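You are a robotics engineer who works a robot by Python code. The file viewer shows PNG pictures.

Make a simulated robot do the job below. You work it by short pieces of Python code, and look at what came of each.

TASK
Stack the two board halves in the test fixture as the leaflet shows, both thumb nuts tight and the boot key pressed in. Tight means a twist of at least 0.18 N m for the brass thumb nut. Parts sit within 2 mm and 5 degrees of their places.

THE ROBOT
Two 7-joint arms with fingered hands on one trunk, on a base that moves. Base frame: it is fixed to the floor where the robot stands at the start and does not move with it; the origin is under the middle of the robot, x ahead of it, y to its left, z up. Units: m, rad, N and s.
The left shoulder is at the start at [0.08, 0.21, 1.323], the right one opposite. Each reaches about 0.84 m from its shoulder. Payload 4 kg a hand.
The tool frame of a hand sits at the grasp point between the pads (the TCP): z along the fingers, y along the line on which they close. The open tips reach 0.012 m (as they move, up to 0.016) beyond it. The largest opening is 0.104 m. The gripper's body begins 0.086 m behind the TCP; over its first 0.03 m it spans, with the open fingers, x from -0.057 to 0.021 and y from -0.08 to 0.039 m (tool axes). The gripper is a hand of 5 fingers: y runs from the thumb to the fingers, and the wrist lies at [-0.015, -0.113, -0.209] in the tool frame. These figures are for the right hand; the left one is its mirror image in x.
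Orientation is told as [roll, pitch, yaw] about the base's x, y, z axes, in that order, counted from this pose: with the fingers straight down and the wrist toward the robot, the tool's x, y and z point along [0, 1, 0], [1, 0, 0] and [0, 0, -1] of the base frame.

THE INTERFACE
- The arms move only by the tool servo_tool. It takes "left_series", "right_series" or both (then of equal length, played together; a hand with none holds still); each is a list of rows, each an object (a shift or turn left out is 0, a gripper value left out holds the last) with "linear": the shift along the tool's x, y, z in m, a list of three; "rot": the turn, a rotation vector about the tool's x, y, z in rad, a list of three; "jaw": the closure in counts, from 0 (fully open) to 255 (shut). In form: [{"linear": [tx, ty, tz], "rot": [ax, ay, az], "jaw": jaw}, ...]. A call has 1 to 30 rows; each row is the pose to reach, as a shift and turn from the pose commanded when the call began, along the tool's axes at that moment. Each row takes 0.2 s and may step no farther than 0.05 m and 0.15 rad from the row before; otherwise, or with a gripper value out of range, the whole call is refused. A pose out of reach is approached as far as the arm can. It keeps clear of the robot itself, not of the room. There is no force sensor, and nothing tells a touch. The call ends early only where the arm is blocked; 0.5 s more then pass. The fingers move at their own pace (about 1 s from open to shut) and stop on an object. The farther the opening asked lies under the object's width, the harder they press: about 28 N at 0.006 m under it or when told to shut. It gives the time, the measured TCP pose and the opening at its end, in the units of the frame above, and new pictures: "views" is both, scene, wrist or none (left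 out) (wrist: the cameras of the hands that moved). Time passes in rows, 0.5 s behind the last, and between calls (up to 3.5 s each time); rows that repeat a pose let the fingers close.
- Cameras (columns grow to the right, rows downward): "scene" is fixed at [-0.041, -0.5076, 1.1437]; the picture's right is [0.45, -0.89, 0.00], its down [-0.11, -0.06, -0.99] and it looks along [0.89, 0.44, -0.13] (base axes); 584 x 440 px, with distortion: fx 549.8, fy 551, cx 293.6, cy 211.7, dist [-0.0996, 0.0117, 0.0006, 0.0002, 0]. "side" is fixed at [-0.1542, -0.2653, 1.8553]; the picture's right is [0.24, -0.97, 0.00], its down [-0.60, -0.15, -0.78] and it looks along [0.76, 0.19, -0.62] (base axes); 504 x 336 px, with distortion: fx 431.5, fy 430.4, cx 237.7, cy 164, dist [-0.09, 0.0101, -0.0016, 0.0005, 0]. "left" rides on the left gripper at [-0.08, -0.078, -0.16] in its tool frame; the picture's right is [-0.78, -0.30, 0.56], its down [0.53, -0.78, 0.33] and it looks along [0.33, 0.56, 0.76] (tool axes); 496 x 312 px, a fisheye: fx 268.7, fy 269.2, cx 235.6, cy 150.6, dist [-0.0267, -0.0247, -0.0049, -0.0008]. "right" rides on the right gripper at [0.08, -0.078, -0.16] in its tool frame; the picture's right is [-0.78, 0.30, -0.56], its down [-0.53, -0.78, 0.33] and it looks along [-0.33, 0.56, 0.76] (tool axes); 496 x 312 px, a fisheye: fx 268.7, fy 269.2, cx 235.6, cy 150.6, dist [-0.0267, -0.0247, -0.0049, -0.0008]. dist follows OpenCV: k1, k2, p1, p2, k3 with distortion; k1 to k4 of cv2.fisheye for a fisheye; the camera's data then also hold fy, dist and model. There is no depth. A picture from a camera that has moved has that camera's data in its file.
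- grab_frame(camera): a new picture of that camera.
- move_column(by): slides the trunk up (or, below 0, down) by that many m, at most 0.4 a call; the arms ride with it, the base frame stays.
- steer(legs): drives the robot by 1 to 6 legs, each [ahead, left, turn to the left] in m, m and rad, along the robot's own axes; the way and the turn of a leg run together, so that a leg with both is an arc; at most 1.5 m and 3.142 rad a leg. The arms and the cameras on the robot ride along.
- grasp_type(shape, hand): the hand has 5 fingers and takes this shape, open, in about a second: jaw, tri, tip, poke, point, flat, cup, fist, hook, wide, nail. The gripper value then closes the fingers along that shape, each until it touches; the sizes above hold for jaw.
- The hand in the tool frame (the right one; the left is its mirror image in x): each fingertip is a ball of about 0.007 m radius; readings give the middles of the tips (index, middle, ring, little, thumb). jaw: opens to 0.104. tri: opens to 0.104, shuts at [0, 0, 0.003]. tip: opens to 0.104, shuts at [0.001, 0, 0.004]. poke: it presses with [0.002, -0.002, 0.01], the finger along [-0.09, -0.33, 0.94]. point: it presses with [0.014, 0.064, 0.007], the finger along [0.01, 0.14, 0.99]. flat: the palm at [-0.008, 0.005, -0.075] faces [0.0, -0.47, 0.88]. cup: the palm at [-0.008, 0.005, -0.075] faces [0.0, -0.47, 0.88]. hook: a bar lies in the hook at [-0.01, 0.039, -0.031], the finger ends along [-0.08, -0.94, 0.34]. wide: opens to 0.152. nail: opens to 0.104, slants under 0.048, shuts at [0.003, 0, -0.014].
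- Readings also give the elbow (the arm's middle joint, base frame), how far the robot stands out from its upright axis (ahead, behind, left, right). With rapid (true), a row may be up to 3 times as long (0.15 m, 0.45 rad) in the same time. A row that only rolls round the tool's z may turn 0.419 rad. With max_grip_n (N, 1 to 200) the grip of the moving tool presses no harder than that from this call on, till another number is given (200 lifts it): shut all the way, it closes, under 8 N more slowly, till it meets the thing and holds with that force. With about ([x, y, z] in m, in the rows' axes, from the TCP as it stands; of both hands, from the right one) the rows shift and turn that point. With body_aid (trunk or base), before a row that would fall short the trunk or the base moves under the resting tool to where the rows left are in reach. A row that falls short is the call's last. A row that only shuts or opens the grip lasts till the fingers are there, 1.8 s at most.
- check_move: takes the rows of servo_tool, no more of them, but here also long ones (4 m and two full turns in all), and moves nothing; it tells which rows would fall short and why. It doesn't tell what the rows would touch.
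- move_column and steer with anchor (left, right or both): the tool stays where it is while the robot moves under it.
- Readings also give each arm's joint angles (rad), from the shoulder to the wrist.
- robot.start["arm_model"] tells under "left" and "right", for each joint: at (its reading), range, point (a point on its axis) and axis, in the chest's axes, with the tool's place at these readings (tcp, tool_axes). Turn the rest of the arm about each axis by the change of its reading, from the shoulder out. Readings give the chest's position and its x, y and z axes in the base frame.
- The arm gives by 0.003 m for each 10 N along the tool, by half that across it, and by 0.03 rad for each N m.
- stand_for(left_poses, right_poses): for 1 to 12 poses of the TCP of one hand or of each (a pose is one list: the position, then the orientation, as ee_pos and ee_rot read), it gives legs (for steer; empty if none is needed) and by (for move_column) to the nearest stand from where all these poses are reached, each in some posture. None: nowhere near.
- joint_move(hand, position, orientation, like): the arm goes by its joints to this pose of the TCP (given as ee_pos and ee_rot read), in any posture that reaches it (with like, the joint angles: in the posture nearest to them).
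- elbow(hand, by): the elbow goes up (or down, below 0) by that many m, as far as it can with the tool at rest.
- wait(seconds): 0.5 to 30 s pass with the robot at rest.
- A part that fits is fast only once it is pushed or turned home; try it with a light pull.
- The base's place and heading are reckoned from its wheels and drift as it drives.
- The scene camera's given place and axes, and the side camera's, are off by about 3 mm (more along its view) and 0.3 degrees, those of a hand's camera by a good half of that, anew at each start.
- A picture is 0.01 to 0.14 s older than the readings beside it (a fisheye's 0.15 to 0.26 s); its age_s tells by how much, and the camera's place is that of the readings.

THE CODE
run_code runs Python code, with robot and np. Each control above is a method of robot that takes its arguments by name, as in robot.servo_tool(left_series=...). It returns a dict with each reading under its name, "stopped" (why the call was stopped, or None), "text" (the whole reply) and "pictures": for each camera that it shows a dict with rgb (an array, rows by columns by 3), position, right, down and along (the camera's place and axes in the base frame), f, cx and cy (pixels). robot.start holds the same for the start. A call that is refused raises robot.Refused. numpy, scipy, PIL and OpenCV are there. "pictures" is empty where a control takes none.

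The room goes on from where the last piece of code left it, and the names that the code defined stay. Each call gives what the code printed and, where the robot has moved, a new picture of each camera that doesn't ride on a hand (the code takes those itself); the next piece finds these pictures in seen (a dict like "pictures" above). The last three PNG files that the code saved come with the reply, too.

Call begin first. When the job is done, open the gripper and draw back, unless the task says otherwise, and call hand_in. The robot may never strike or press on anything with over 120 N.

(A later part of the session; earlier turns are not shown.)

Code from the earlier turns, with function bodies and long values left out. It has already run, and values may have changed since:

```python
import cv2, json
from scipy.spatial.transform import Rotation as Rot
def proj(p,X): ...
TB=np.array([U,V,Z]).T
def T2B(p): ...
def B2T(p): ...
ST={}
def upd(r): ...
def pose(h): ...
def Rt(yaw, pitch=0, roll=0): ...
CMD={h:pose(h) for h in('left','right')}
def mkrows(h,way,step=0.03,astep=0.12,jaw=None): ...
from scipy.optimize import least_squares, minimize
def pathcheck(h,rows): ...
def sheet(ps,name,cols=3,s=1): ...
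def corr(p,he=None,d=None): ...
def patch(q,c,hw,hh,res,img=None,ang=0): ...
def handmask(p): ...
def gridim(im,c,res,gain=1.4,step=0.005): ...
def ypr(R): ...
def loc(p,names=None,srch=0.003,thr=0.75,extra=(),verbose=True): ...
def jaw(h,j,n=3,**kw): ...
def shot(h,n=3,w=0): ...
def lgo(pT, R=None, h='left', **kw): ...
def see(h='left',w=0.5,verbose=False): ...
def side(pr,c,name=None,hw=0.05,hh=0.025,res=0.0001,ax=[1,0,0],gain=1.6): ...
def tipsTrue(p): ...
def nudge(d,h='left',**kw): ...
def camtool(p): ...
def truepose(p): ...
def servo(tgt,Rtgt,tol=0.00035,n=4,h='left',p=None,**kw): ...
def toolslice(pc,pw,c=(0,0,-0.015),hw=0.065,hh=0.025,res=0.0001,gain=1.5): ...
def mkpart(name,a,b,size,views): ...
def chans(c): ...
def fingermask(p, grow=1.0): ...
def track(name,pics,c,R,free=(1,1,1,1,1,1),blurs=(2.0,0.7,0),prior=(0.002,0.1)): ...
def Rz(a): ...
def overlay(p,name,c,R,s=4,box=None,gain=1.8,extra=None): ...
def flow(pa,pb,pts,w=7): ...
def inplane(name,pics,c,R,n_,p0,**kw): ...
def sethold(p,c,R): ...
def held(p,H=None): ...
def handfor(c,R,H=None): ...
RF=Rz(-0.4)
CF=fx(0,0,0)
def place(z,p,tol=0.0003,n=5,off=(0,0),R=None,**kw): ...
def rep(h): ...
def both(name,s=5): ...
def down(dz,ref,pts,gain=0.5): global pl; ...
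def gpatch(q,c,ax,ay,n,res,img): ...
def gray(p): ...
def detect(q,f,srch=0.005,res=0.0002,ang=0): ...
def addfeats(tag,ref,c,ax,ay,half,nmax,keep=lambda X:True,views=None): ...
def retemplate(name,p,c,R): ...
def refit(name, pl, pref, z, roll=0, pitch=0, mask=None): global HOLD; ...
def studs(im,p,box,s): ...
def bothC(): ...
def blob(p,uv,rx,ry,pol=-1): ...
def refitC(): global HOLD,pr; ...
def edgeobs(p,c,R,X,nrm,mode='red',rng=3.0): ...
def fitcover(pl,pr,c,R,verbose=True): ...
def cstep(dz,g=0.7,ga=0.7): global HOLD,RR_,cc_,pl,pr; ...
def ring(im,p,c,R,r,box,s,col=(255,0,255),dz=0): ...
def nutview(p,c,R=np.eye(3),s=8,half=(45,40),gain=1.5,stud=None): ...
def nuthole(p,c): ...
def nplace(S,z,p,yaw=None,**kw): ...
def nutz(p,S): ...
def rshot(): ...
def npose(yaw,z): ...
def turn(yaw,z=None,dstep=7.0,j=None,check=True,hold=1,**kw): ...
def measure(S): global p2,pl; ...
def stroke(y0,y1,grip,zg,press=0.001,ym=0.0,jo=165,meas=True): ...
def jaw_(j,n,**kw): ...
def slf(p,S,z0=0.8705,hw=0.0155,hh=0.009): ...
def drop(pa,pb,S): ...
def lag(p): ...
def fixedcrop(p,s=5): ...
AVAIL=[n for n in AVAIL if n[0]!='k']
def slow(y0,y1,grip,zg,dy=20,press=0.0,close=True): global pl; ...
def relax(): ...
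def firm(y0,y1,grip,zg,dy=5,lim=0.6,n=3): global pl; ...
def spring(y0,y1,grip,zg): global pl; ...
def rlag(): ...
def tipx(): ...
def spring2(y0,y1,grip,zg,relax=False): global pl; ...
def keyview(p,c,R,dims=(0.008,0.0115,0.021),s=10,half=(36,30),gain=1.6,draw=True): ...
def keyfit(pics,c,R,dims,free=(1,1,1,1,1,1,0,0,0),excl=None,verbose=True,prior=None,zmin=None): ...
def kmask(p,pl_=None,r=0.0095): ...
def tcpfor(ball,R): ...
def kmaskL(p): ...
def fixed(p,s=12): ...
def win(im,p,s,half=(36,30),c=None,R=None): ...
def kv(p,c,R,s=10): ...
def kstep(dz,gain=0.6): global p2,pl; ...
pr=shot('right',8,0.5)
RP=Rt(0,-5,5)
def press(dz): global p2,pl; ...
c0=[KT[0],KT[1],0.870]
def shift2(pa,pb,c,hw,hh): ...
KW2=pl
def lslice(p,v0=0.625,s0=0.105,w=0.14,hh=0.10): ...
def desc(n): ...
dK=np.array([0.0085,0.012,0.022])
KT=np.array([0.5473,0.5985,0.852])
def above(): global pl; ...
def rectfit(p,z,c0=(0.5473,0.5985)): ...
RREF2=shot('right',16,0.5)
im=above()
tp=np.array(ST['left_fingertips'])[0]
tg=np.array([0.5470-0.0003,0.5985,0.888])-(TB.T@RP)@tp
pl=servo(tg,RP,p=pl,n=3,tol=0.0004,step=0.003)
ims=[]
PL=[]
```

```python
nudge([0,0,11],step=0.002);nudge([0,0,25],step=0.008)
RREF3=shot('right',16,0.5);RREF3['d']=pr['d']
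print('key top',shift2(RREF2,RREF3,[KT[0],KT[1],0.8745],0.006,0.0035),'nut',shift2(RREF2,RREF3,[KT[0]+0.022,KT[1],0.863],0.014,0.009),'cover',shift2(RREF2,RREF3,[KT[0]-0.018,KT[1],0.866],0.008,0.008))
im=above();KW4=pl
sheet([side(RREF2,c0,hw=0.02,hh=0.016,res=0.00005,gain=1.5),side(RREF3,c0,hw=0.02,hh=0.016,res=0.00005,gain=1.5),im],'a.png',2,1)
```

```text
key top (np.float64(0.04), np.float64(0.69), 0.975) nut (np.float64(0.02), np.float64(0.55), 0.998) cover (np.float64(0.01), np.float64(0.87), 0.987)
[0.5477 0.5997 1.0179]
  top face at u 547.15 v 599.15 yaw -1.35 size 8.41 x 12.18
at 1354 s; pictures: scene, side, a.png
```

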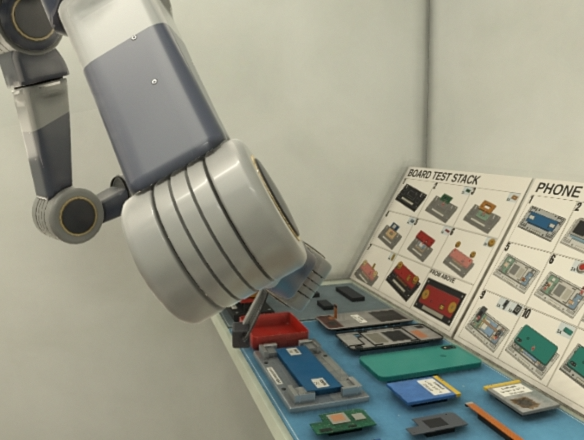

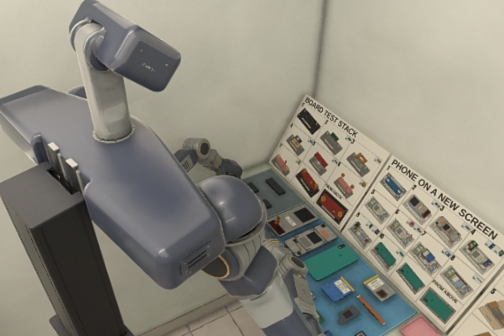

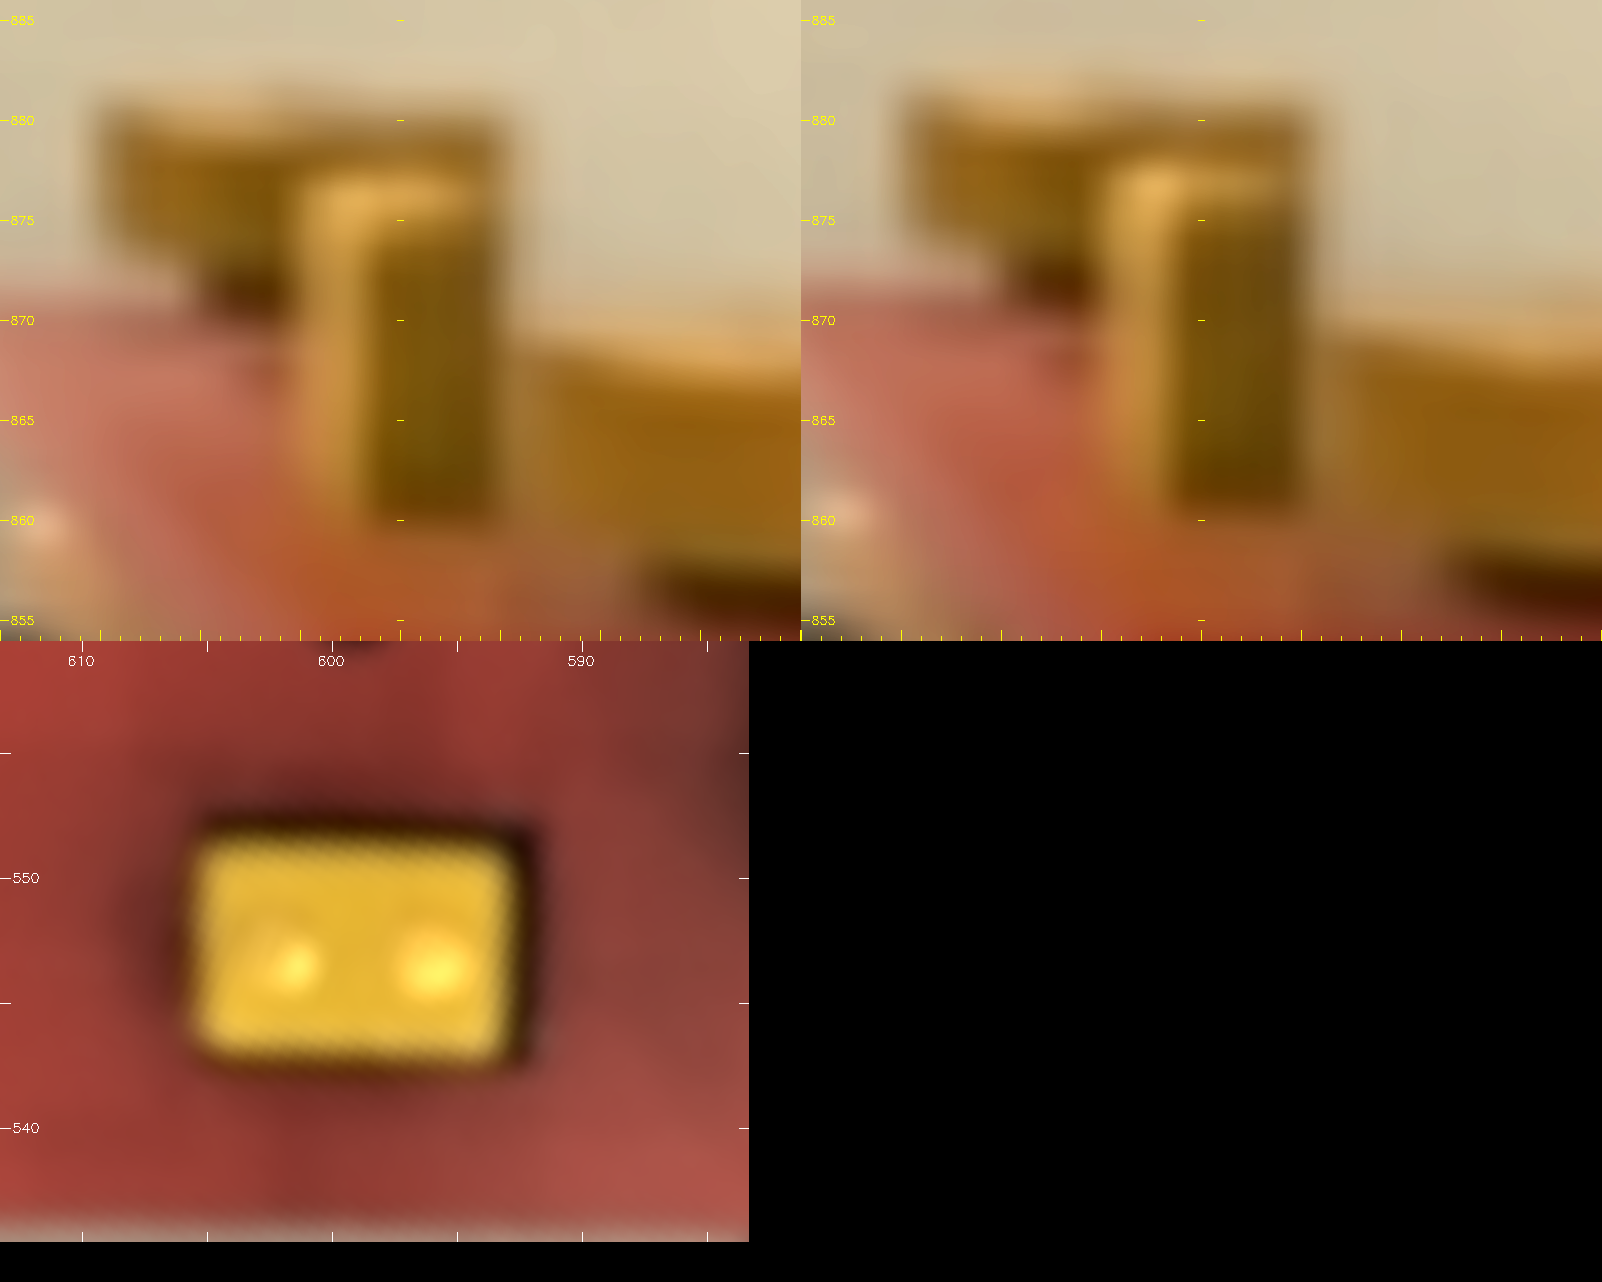

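```python
lgo([0.626,0.676,0.90],step=0.02);lgo([0.555,0.605,0.935],Rt(-1,-2,0),step=0.03)
upd(robot.grasp_type(shape='tip',hand='left'))
jaw('left',205,5,max_grip_n=1)
cKey=np.array([0.54715,0.5991,0.8752]);RG_=Rt(-1,-2,0)
pl=see();pl=servo(tcpfor(cKey+[0,0,0.014],RG_),RG_,p=pl,n=2,tol=0.0005,step=0.01)
pl=servo(tcpfor(cKey+[0,0,-0.0050],RG_),RG_,p=pl,n=2,tol=0.0005,step=0.003)
nudge([0,0,1.0],step=0.001);pl=see()
print(((tipsTrue(pl)[[0,4]]-cKey)*1000).round(1))
Ls=[pl];Rs_=[shot('right',8)]
jaw('left',255,6,max_grip_n=1);pl=see();Ls.append(pl);Rs_.append(shot('right',8))
print(((tipsTrue(pl)[[0,4]]-cKey)*1000).round(1))
for i in range(4):
    nudge([0,0,0.8],step=0.0004);pl=see();Ls.append(pl);Rs_.append(shot('right',8));print(tipx(),ST['left_finger_gap'])
for p in Rs_: p['d']=pr['d']
sheet([keyview(p,cKey,Rz(-1.3),dK,gain=2.4,s=9) for p in Ls],'a.png',3,1)
sheet([side(p,[KT[0],KT[1],0.872],hw=0.022,hh=0.018,res=0.00007,gain=1.8) for p in Rs_],'b.png',3,1)
```

```text
left jaw 205 gap 0.0198 [[-0.0007, 0.0168, 0.0034], [0.0088, -0.004, -0.0467], [0.0252, -0.0074, -0.056], [0.036, -0.0081, -0.0628], [0.0004, -0.0195, 0.0023]]
  seen left [553.37 605.03 934.89] [-1.  -2.  -0.2] cmd-true [ 1.63 -0.03  0.11]
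  seen left [547.28 598.78 891.8 ] [-1.1 -2.1 -0.3] cmd-true [1.69 0.49 1.01]
  seen left [547.35 599.25 892.5 ] [-1.1 -2.1  0.2] cmd-true [1.67 0.54 1.22]
  seen left [548.08 599.26 873.68] [-1.1 -2.1  0.2] cmd-true [0.92 0.57 1.25]
  seen left [547.05 599.87 874.09] [-1.  -1.9 -0.3] cmd-true [ 1.2  -0.    0.87]
  seen left [547.8  599.41 874.89] [-1.  -1.9 -0.3] cmd-true [0.46 0.45 1.07]
[[ 17.5  -0.7  -3.1]
 [-17.5   0.   -3.5]]
left jaw 255 gap 0.0035 [[-0.0013, 0.0076, 0.0037], [0.0096, -0.0036, -0.0486], [0.0252, -0.0074, -0.056], [0.0369, -0.0078, -0.0633], [0.0007, -0.0129, 0.0029]]
  seen left [547.81 599.45 874.91] [-1.  -1.9 -0.3] cmd-true [0.44 0.42 1.05]
[[  8.4  -1.1  -3.7]
 [-12.1   1.3  -3.6]]
  seen left [546.67 599.11 875.57] [-1.  -1.9 -0.2] cmd-true [1.59 0.75 1.19]
[[-0.8, 7.8, 4.4], [9.6, -3.6, -48.6], [0.7, -12.9, 2.9]] 0.0037
  seen left [546.8  599.46 876.11] [-1.  -1.9 -0.2] cmd-true [1.45 0.41 1.45]
[[-0.8, 7.8, 4.4], [9.6, -3.6, -48.6], [0.7, -12.9, 2.9]] 0.0037
  seen left [546.79 599.46 876.92] [-1.  -1.9 -0.3] cmd-true [1.46 0.41 1.43]
[[-0.8, 7.8, 4.4], [9.6, -3.6, -48.6], [0.7, -12.9, 2.9]] 0.0037
  seen left [546.82 599.42 877.94] [-1.  -1.9 -0.2] cmd-true [1.44 0.44 1.22]
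[[-0.8, 7.8, 4.4], [9.6, -3.6, -48.6], [0.7, -12.9, 2.9]] 0.0037
at 1376 s; pictures: scene, side, a.png, b.png
```

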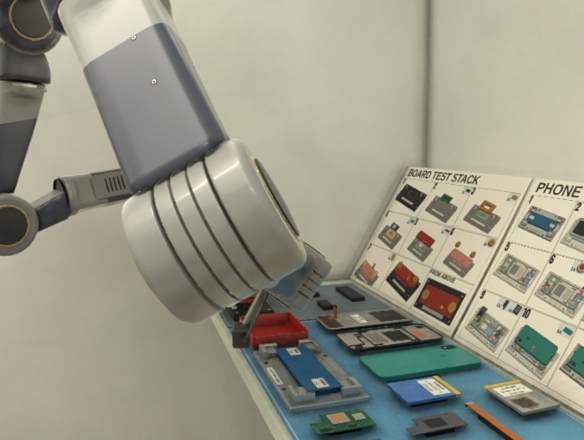

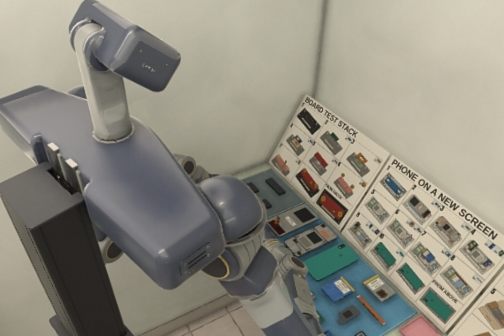

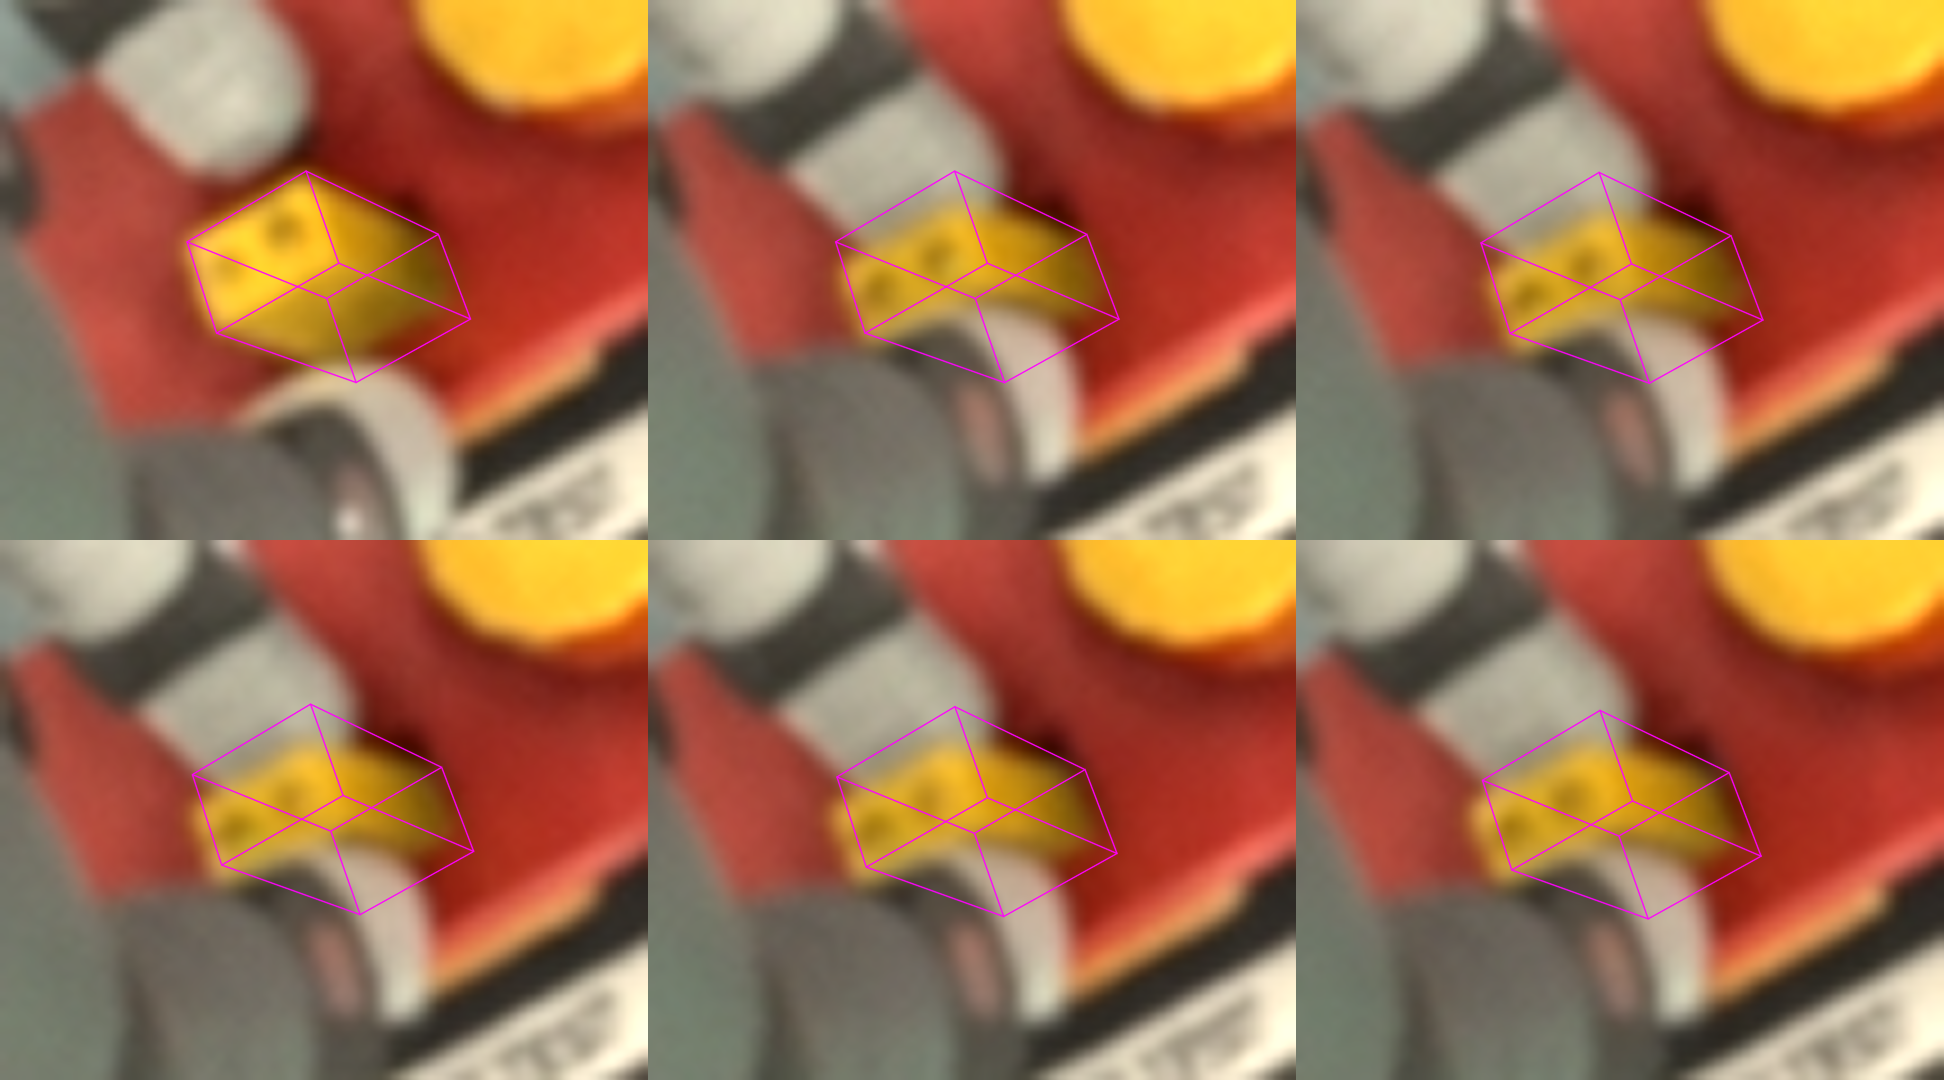

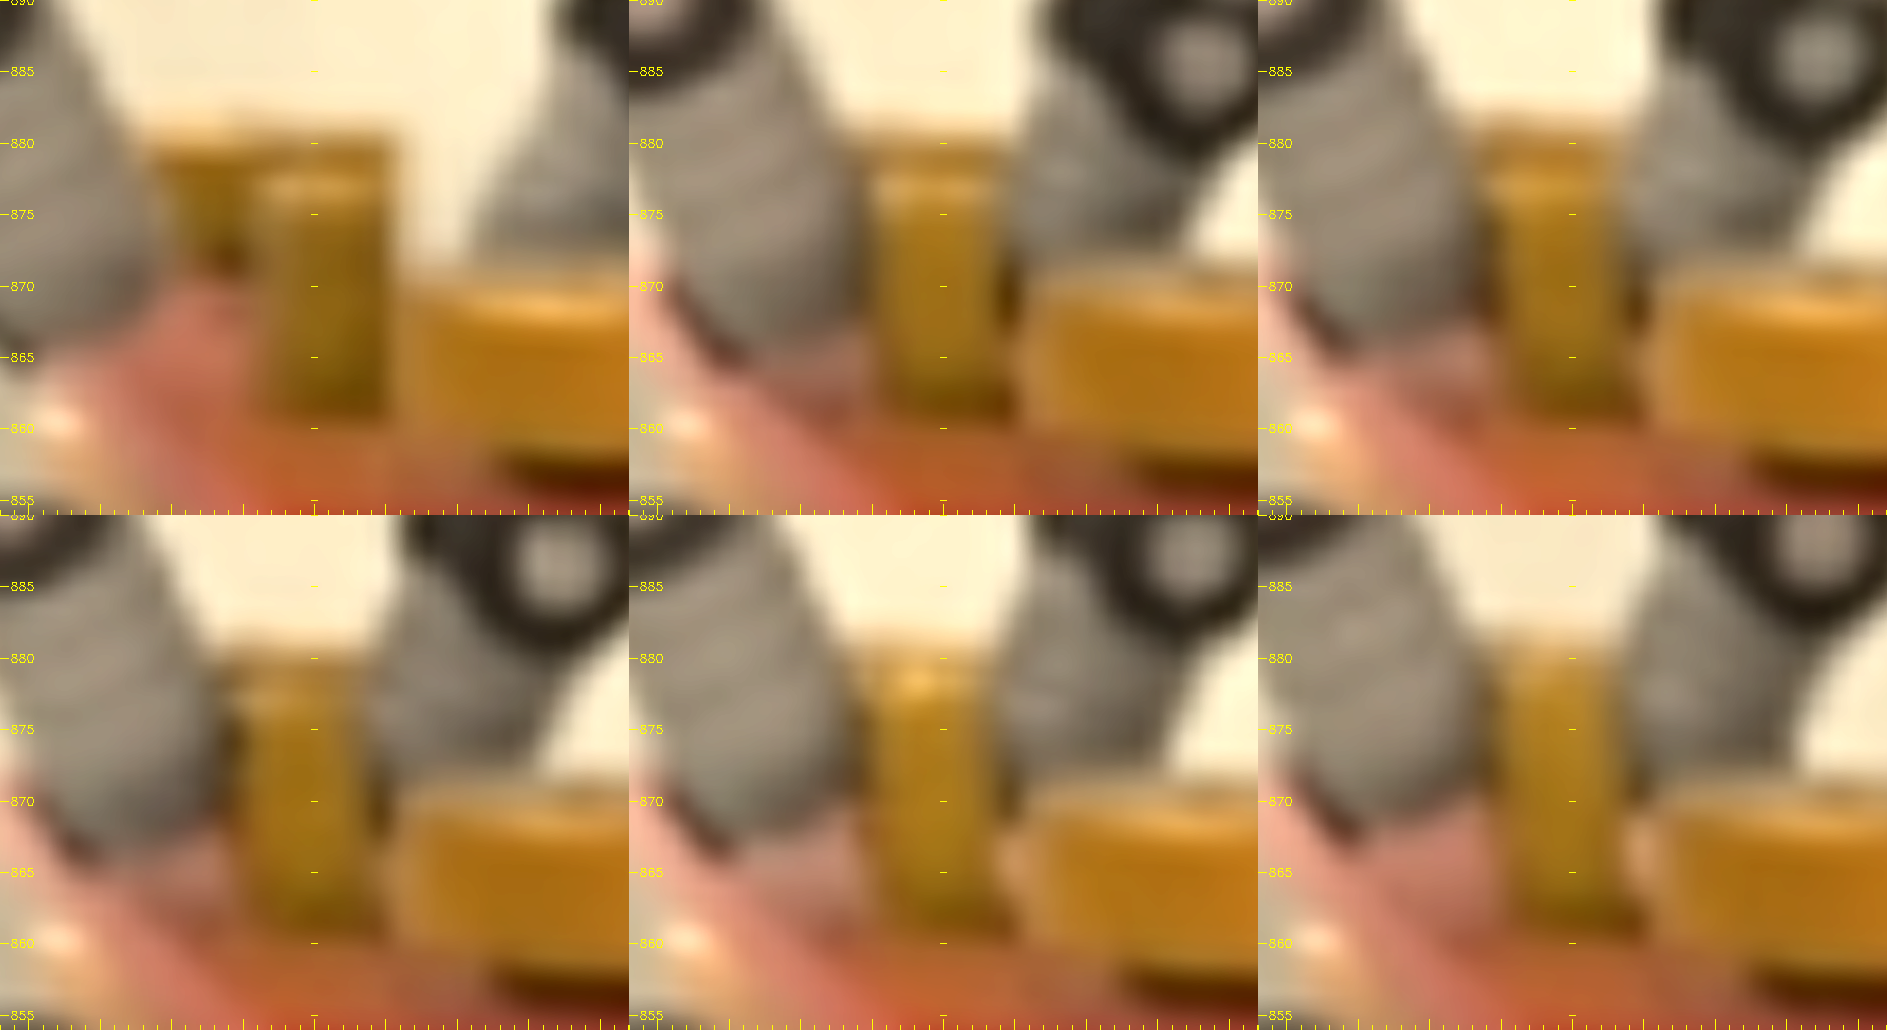

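```python
R_0=truepose(PL[0][0])[1];t_0=truepose(PL[0][0])[0]
for p,q in PL:
    t,R=truepose(p);print(((t-t_0)*1000).round(2),np.degrees(B2T(Rot.from_matrix(R@R_0.T).as_rotvec())).round(2),'corr',(B2T(p['d'][:3])*1000).round(2),np.degrees(B2T(p['d'][3:])).round(2),'right tool',((B2T(q['tool'][0])-B2T(PL[0][1]['tool'][0]))*1000).round(2),np.degrees(B2T(Rot.from_matrix(q['tool'][1]@PL[0][1]['tool'][1].T).as_rotvec())).round(2))
print({k:v for k,v in ST.items() if 'right' not in k})
print(PL[0][0].keys())
```

```text
[0. 0. 0.] [0. 0. 0.] corr [-0.39 -1.43 -0.26] [-0.04  0.02  0.07] right tool [0. 0. 0.] [0. 0. 0.]
[-0.54 -0.39 -4.21] [-0.04  0.01  0.01] corr [-0.54  0.04 -0.29] [0.01 0.02 0.01] right tool [0. 0. 0.] [0. 0. 0.]
[-0.02 -0.44 -4.37] [ 0.02 -0.13  0.03] corr [ 0.34 -1.07 -0.23] [ 0.03  0.01 -0.02] right tool [ 0.   0.  -0.1] [-0.07  0.07  0.05]
[ 0.83 -0.26 -4.44] [-0.04 -0.35  0.01] corr [ 0.54  0.05 -0.45] [0.04 0.02 0.02] right tool [-0.28 -0.43  0.1 ] [0. 0. 0.]
[ 2.23  0.15 -5.52] [ 0.1  -0.59  0.07] corr [-0.28 -0.24 -0.01] [ 0.    0.02 -0.01] right tool [-0.13 -0.43  0.1 ] [0. 0. 0.]
[ 0.96 -0.24 -4.59] [ 0.12 -0.77  0.09] corr [ 0.47 -0.17 -0.71] [ 0.03  0.05 -0.1 ] right tool [-0.68 -1.43  0.9 ] [0.   0.   0.06]
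{'stopped': None, 't': 1375.6, 'left_ee_pos': [0.811, 0.0229, 0.8781], 'left_ee_rot': [-0.004, -0.032, -0.819], 'left_finger_gap': 0.0037, 'left_shape': 'tip', 'left_fingertips': [[-0.0008, 0.0078, 0.0044], [0.0096, -0.0036, -0.0486], [0.0252, -0.0074, -0.056], [0.0369, -0.0078, -0.0633], [0.0007, -0.0129, 0.0029]], 'left_joint angles': [0.195, -0.068, -0.065, 1.77, 0.29, -1.084, -0.466], 'left_elbow': [0.4698, 0.2414, 1.0234], 'trunk travel left (down, up)': [-0.698, 0.142], 'robot x, y, heading': [0.3281, 0.0872, -0.544], 'stands out': [0.489, 0.27, 0.291, 0.469], 'chest position': [0.3312, 0.0845, 1.3224], 'chest axes': [[0.8569, -0.5155, -0.0017], [0.5155, 0.8569, 0.0002], [0.0013, -0.0011, 1.0]], "left joints allow a turn about the tool's z of": [3.316, -2.094]}
dict_keys(['position', 'right', 'down', 'along', 'f', 'cx', 'cy', 'fy', 'dist', 'model', 'age_s', 'rgb', 'tool', 'tips', 'diff', 'rgbf', 'h', 'd'])
at 1376 s; pictures: none, as the robot has not moved
```

```python
jaw('left',255,3,max_grip_n=5)
pl=see();print(tipx())
nudge([0,0,8],step=0.002);nudge([0,0,40],step=0.01)
qr=corr(RREF3);hm=handmask(RREF3)
for pT in([0.50,0.53,1.0],[0.47,0.50,0.97],[0.45,0.48,0.96],[0.44,0.46,0.96],[0.43,0.44,0.95]):
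    R=Rt(0,0,-40);kb=np.array(pT)+(TB.T@R)@[0,0,0.02];uv=proj(qr,T2B(kb))
    rows=mkrows('left',[(T2B([0.52,0.57,0.96]),Rt(0,0,-10)),(T2B(pT),R)],0.03,0.1);g,ga,ag,em,q=pathcheck('left',rows)
    print(pT,uv.round(0),hm[int(np.clip(uv[1],0,311)),int(np.clip(uv[0],0,495))],np.linalg.norm(T2B(kb)-qr['position']).round(3),g.round(3),ga.round(3),round(ag,3),round(em,4),np.round(q,2))
```

```text
left jaw 255 gap 0.0007 [[-0.0025, 0.0067, 0.0047], [0.0089, -0.0041, -0.0553], [0.0243, -0.0069, -0.063], [0.0372, -0.0073, -0.0684], [0.0002, -0.0108, 0.003]]
  seen left [547.06 599.45 877.99] [-1.  -1.9 -0.2] cmd-true [1.19 0.42 1.16]
[[-2.5, 6.7, 4.7], [8.7, -3.0, -55.3], [0.2, -10.8, 3.0]]
[0.5, 0.53, 1.0] [246. 115.] 1.0 0.267 [0.256 0.044 0.047] [0.475 0.044 0.253] 0.066 0.0 [ 0.33 -0.    0.08  1.94  0.89 -1.65 -0.21]
[0.47, 0.5, 0.97] [223.  83.] 1.0 0.23 [0.256 0.074 0.042] [0.475 0.074 0.253] 0.035 0.0 [ 0.33 -0.2   0.05  2.    0.89 -1.54 -0.3 ]
[0.45, 0.48, 0.96] [216.  57.] 1.0 0.21 [0.256 0.093 0.036] [0.475 0.092 0.253] 0.022 0.0 [ 0.32 -0.31  0.03  2.04  0.89 -1.47 -0.34]
[0.44, 0.46, 0.96] [221.  41.] 1.0 0.191 [0.256 0.099 0.039] [0.475 0.099 0.253] 0.008 0.0 [ 0.3  -0.39 -0.    2.09  0.87 -1.41 -0.33]
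[0.43, 0.44, 0.95] [212.  20.] 1.0 0.173 [0.256 0.099 0.039] [0.475 0.099 0.253] -0.002 0.0 [ 0.28 -0.48 -0.04  2.1   0.85 -1.32 -0.36]
at 1380 s; pictures: scene, side
```

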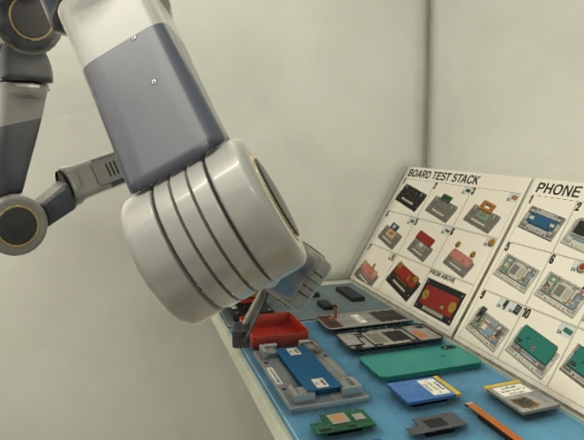

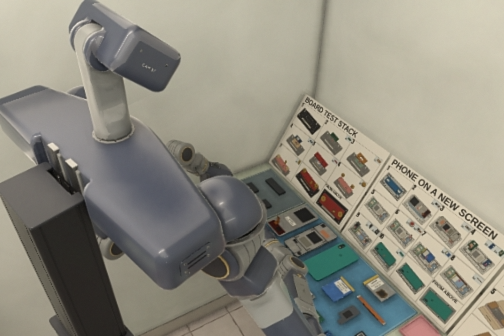

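```python
pl=shot('left',8,0.5);loc(pl,AVAIL,verbose=False,srch=0.004);p2=shot('right',8);p2['d']=pr['d'];t=truepose(pl)[0];print(tipx(),ST['left_finger_gap'],t)
cc=t+[-0.002,0,0.0]
sheet([keyview(pl,cc,RF,dK,draw=False),side(p2,cc+[0,0,-0.008],hw=0.022,hh=0.02,res=0.00006,gain=1.2)],'a.png',2,1)
```

```text
[[-0.8, 6.2, 5.6], [8.6, -3.1, -57.3], [-0.4, -11.0, 3.5]] 0.0029 [0.5466 0.5995 0.9264]
at 1380 s; pictures: scene, side, a.png
```

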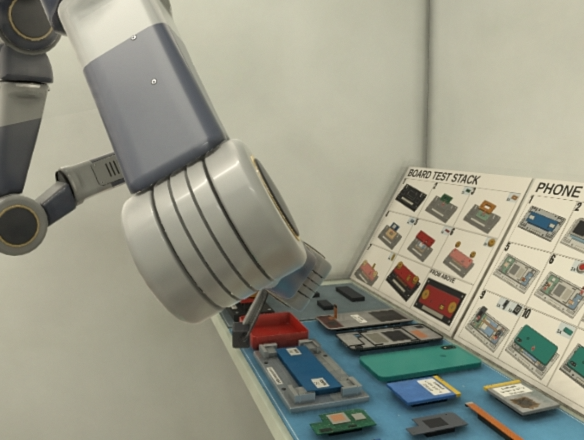

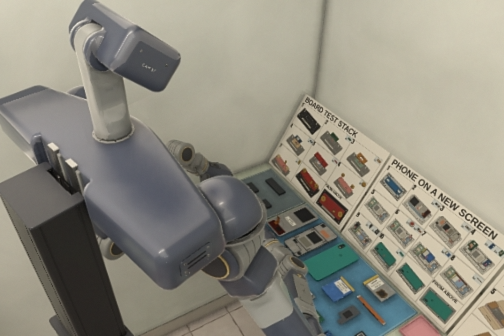

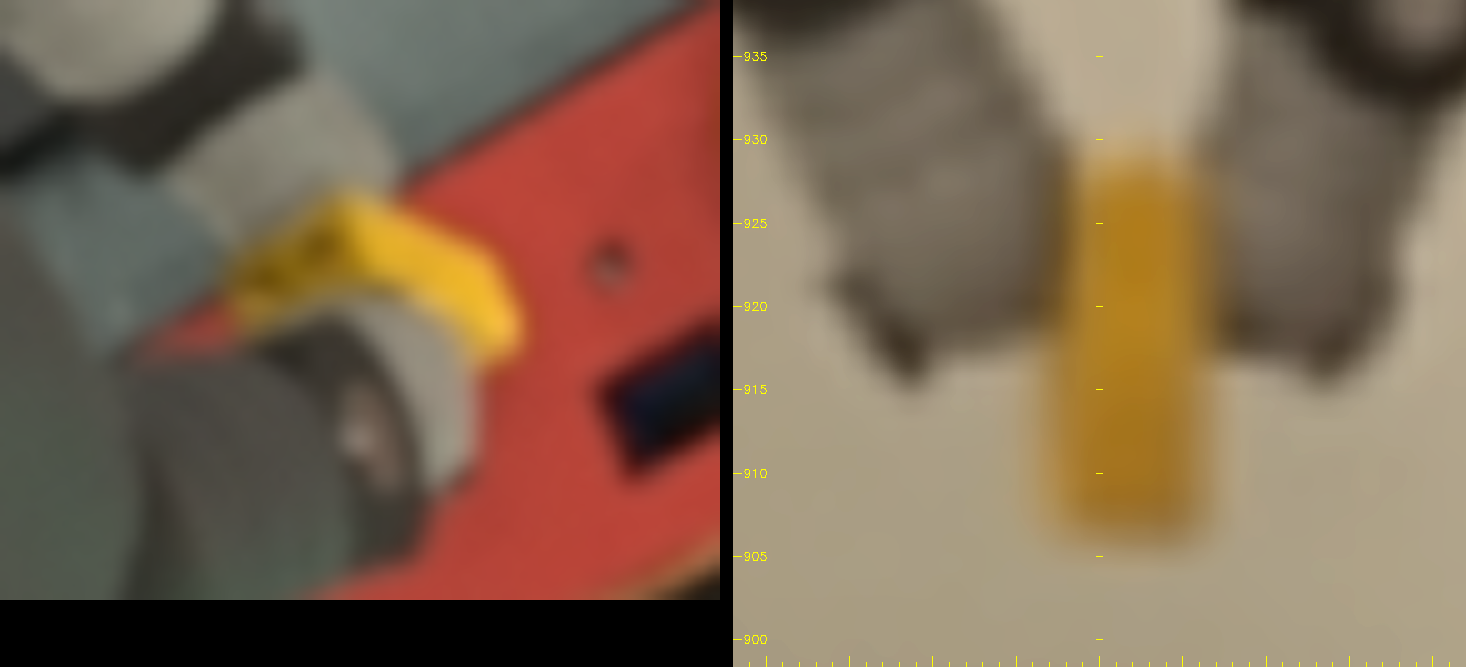

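```python
UV_=[]
def kshot():
    pl=shot('left',3,0.5);p=shot('right',16);p['d']=pr['d'];t=B2T(pose('left')[0]);R=TB.T@pose('left')[1]
    uv=proj(corr(p),T2B(t+R@[0,0,0.012]));b=np.int32(uv)-26
    im=cv2.resize(p['rgbf'][b[1]:b[1]+52,b[0]:b[0]+52].astype(np.float32),None,fx=13,fy=13,interpolation=cv2.INTER_CUBIC);im=im+1.0*(im-cv2.GaussianBlur(im,(0,0),13))
    UV_.append(np.rot90(np.clip(im*1.3,0,255).astype(np.uint8)).copy());print(tipx(),ST['left_finger_gap'])
lgo([0.545,0.555,0.95],Rt(0,0,-20),step=0.02,astep=0.07);lgo([0.545,0.535,0.96],Rt(0,0,-45),step=0.02,astep=0.07,m=0.005);kshot()
lgo([0.545,0.545,0.945],Rt(0,0,0),step=0.02,astep=0.07);lgo([0.545,0.545,0.945],Rt(-50,0,0),step=0.02,astep=0.07,m=0.005);kshot()
lgo([0.547,0.59,0.93],Rt(0,-2,0),step=0.02,astep=0.07)
sheet(UV_,'a.png',2,1)
```

```text
[[-0.8, 6.2, 5.6], [8.6, -3.1, -57.3], [0.2, -11.3, 3.1]] 0.0029
[[-0.8, 6.2, 5.6], [8.6, -3.1, -57.3], [0.2, -11.3, 3.1]] 0.0029
at 1393 s; pictures: scene, side, a.png
```

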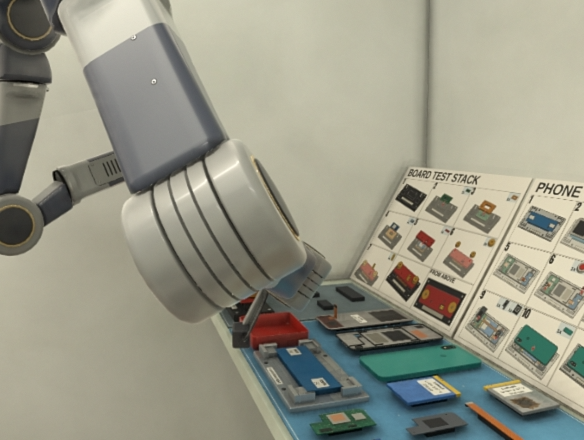

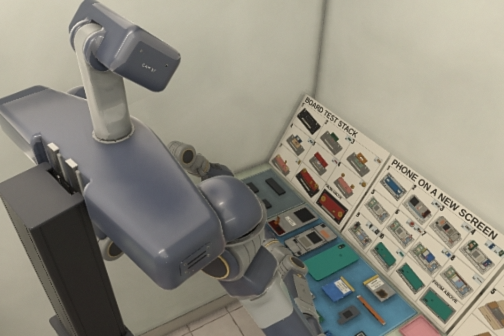

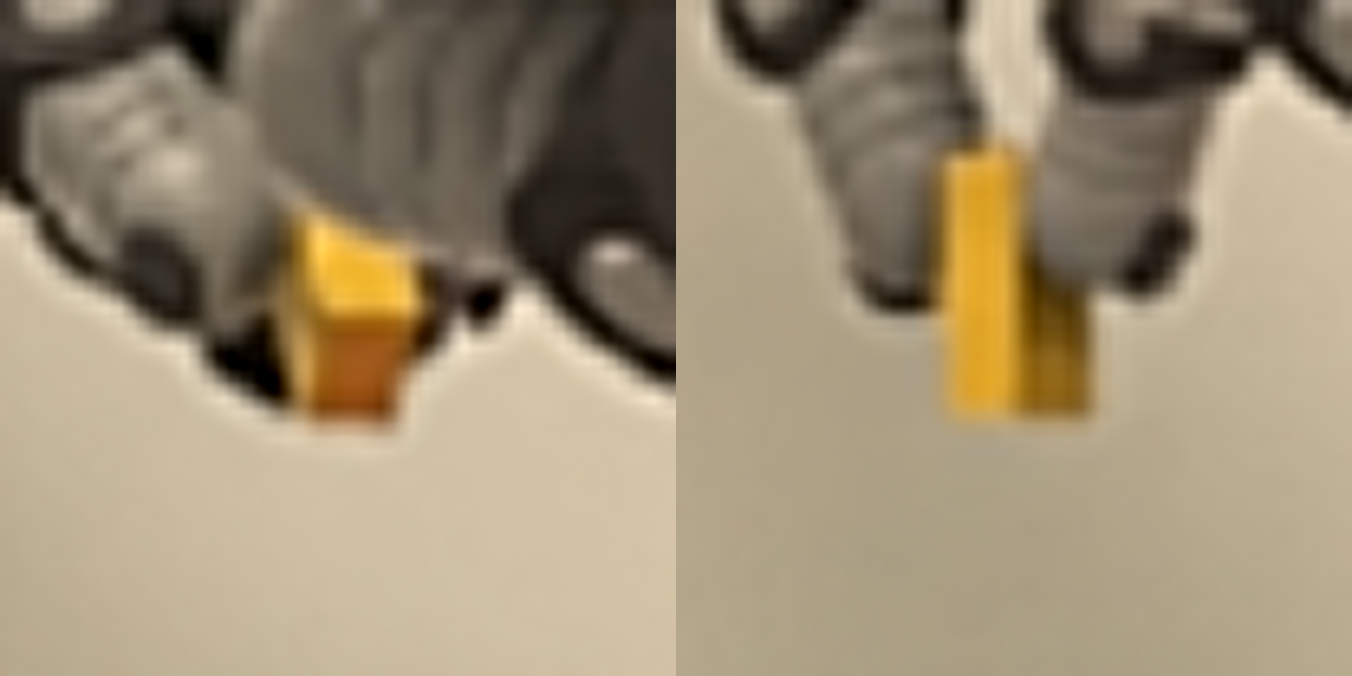

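```python
lgo([0.549,0.599,0.906],Rt(0,-2,0),step=0.01)
pr=shot('right',8,0.5);loc(pr,AVAIL,verbose=True,srch=0.005)
pl=shot('left',8,0.5);loc(pl,AVAIL,verbose=False,srch=0.004);kmaskL(pl);t=truepose(pl)[0];print(t,tipx())
c_=t+[-0.002,0,0.0]
for i in range(2): c_,R_k,_=keyfit([pl],c_,RF,dK,free=(1,1,0,0,0,0,0,0,0))
cA,RA,_=keyfit([pl],c_,RF,dK,free=(1,1,0,1,1,1,0,0,0))
sheet([kv(pl,cA,RA),kv(pr,cA,RA),side(pr,[KT[0],KT[1],0.89],hw=0.02,hh=0.024,res=0.00006,gain=1.2)],'a.png',2,1)
```

```text
loc right [-0.03  0.2  -0.27] [-0.02  0.06 -0.  ] {'s4': 0.07, 'lf9': 0.23}
[0.5475 0.5989 0.9054] [[-0.8, 6.2, 5.6], [8.6, -3.1, -57.3], [0.2, -11.3, 3.1]]
  key top [545.32 599.1  905.43] bottom [545.32 599.1  883.43] rpy [ 0.   0.  -0.4] dims [ 8.5 12.  22. ] rms 5.38
  key top [545.32 599.1  905.43] bottom [545.32 599.1  883.43] rpy [ 0.   0.  -0.4] dims [ 8.5 12.  22. ] rms 5.42
  key top [544.93 599.06 905.43] bottom [545.72 599.15 883.45] rpy [ 0.2  -2.06  0.78] dims [ 8.5 12.  22. ] rms 5.3
at 1395 s; pictures: scene, side, a.png
```

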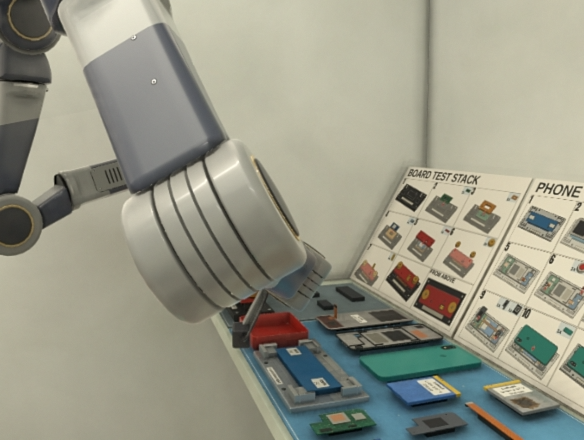

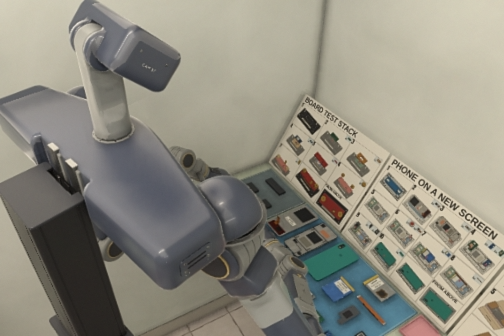

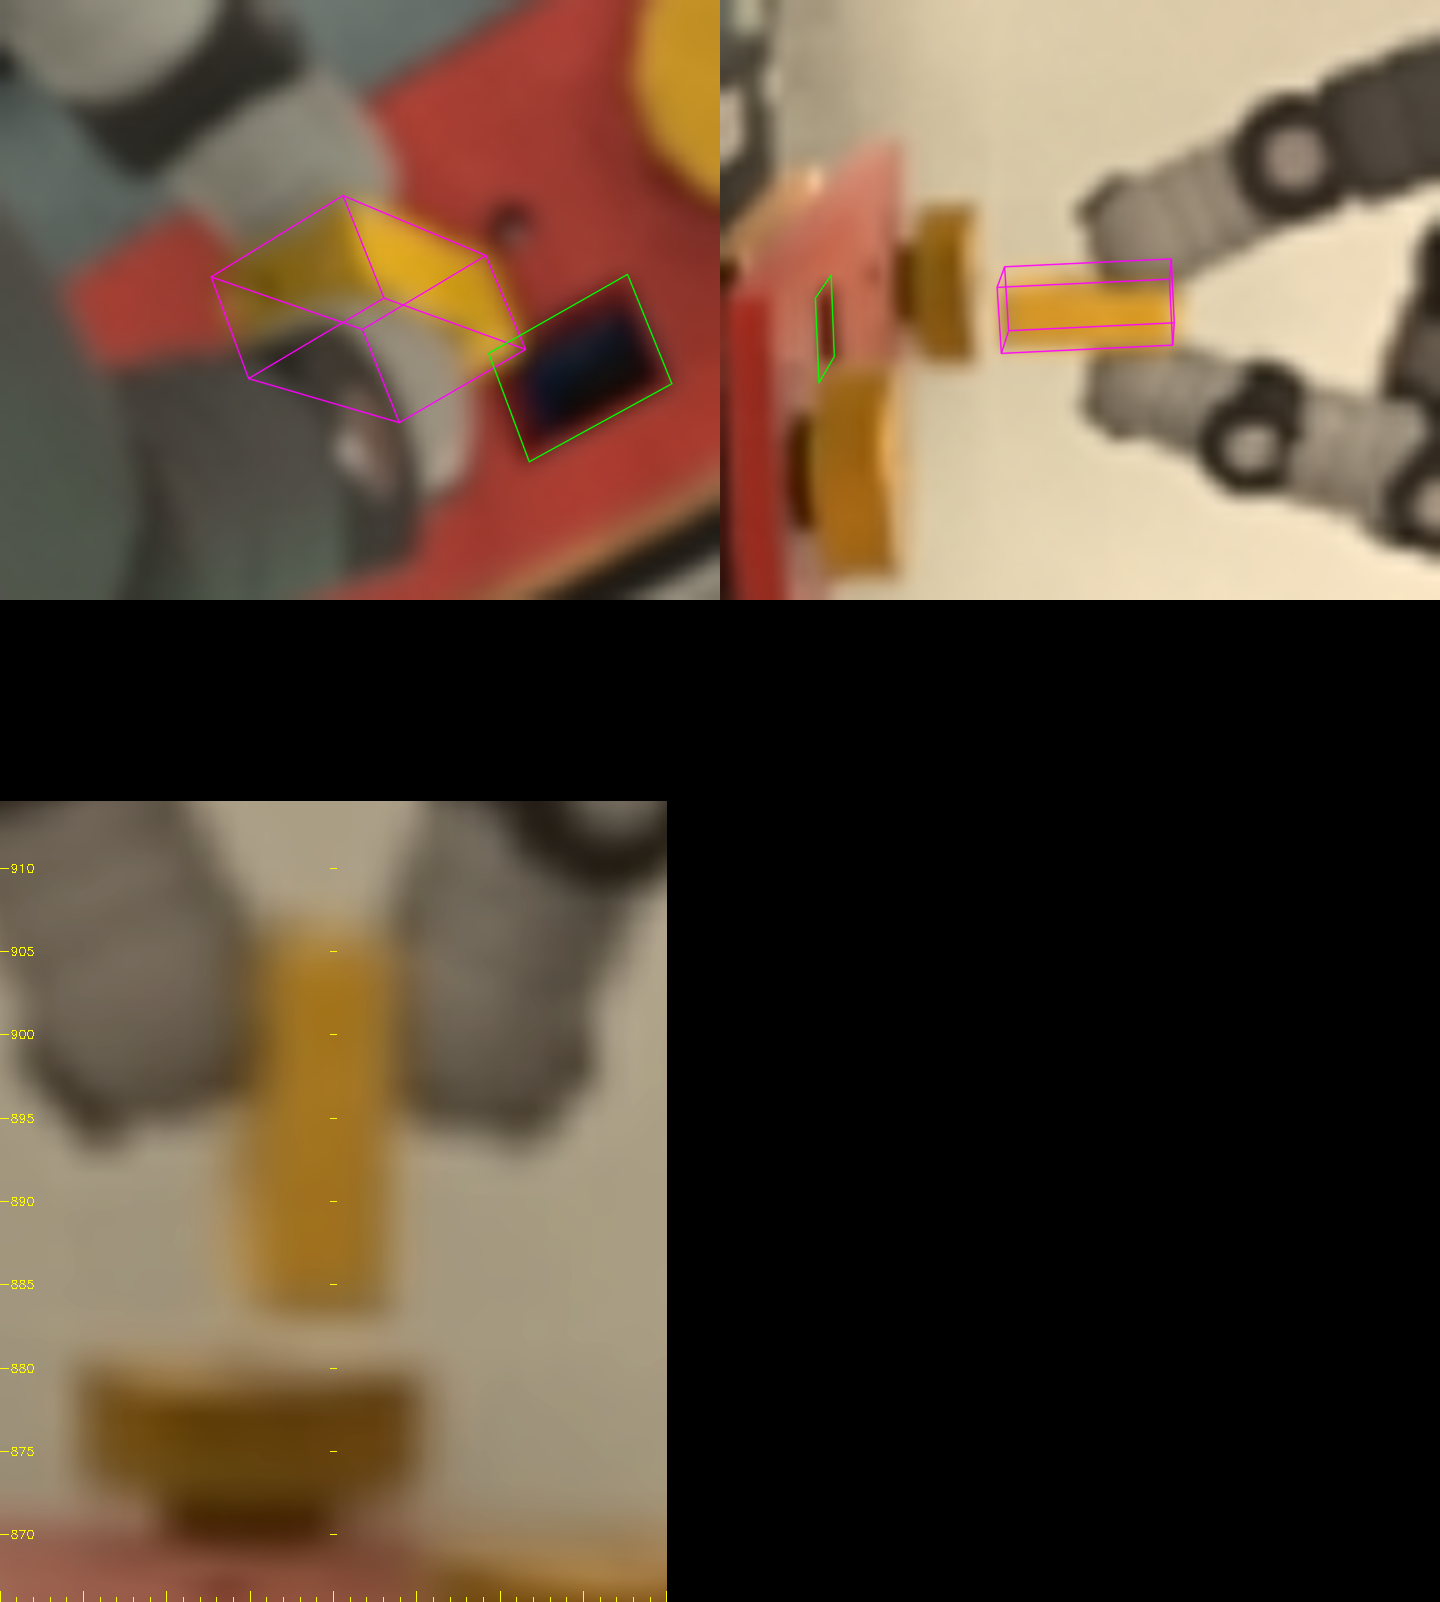

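```python
HOLD=sethold(pl,np.array([0.5458,0.5993,0.9052]),Rot.from_euler('xyz',[0,0.3,-0.2],degrees=True).as_matrix())
KT=np.array([0.5475,0.5985,0.852])
pl=place(0.8845,pl,off=(KT[0]-CF[0],KT[1]-CF[1]),n=4,tol=0.00035)
ims=[];KS=[pl]
for dz in(1.5,1.5,2,2,1.5,1,0.8):
    kstep(dz,0.5);KS.append(pl)
    if B2T(CMD['left'][0])[2]-truepose(pl)[0][2]<-0.0006: break
sheet(ims[-8:],'a.png',2,1)
```

```text
seen left [548.96 597.84 884.61] [-0.3 -2.  -0.3] cmd-true [1.74 0.36 0.69]
  => part err mm [-10.3  -22.71 884.38] ang [-0.01  0.27  0.19]
  seen left [549.54 598.51 883.65] [-0.3 -2.  -0.3] cmd-true [ 1.33 -0.15  0.15]
 model top [547.83 598.86 883.42] gap 0.0029 [[-0.8, 6.2, 5.6], [8.6, -3.1, -57.3], [0.2, -11.3, 3.1]]
  seen left [549.23 598.18 881.65] [-0.3 -2.  -0.3] cmd-true [ 1.53 -0.01  0.65]
 model top [547.52 598.54 881.42] gap 0.0029 [[-0.8, 6.2, 5.6], [8.6, -3.1, -57.3], [0.2, -11.3, 3.1]]
  seen left [548.71 598.05 879.62] [-0.3 -2.  -0.3] cmd-true [2.08 0.11 0.68]
 model top [547.   598.41 879.39] gap 0.0029 [[-0.8, 6.2, 5.6], [8.6, -3.1, -57.3], [0.2, -11.3, 3.1]]
  seen left [549.41 597.47 877.41] [-0.4 -2.  -0.3] cmd-true [1.68 0.74 0.89]
 model top [547.7  597.83 877.18] gap 0.0029 [[-0.8, 6.2, 5.6], [8.6, -3.1, -57.3], [0.2, -11.3, 3.1]]
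  seen left [549.36 598.18 875.48] [-0.3 -2.  -0.3] cmd-true [1.68 0.37 1.32]
 model top [547.65 598.54 875.24] gap 0.0029 [[-0.8, 6.2, 5.6], [8.6, -3.1, -57.3], [0.2, -11.3, 3.1]]
  seen left [549.41 598.14 875.43] [-0.3 -2.  -0.3] cmd-true [1.61 0.4  0.37]
 model top [547.7 598.5 875.2] gap 0.0029 [[-0.8, 6.2, 5.6], [8.6, -3.1, -57.3], [0.2, -11.3, 3.1]]
  seen left [549.39 598.36 874.8 ] [-0.3 -2.  -0.2] cmd-true [1.58 0.18 0.2 ]
 model top [547.68 598.72 874.57] gap 0.0029 [[-0.8, 6.2, 5.6], [8.6, -3.1, -57.3], [0.2, -11.3, 3.1]]
at 1406 s; pictures: scene, side, a.png
```

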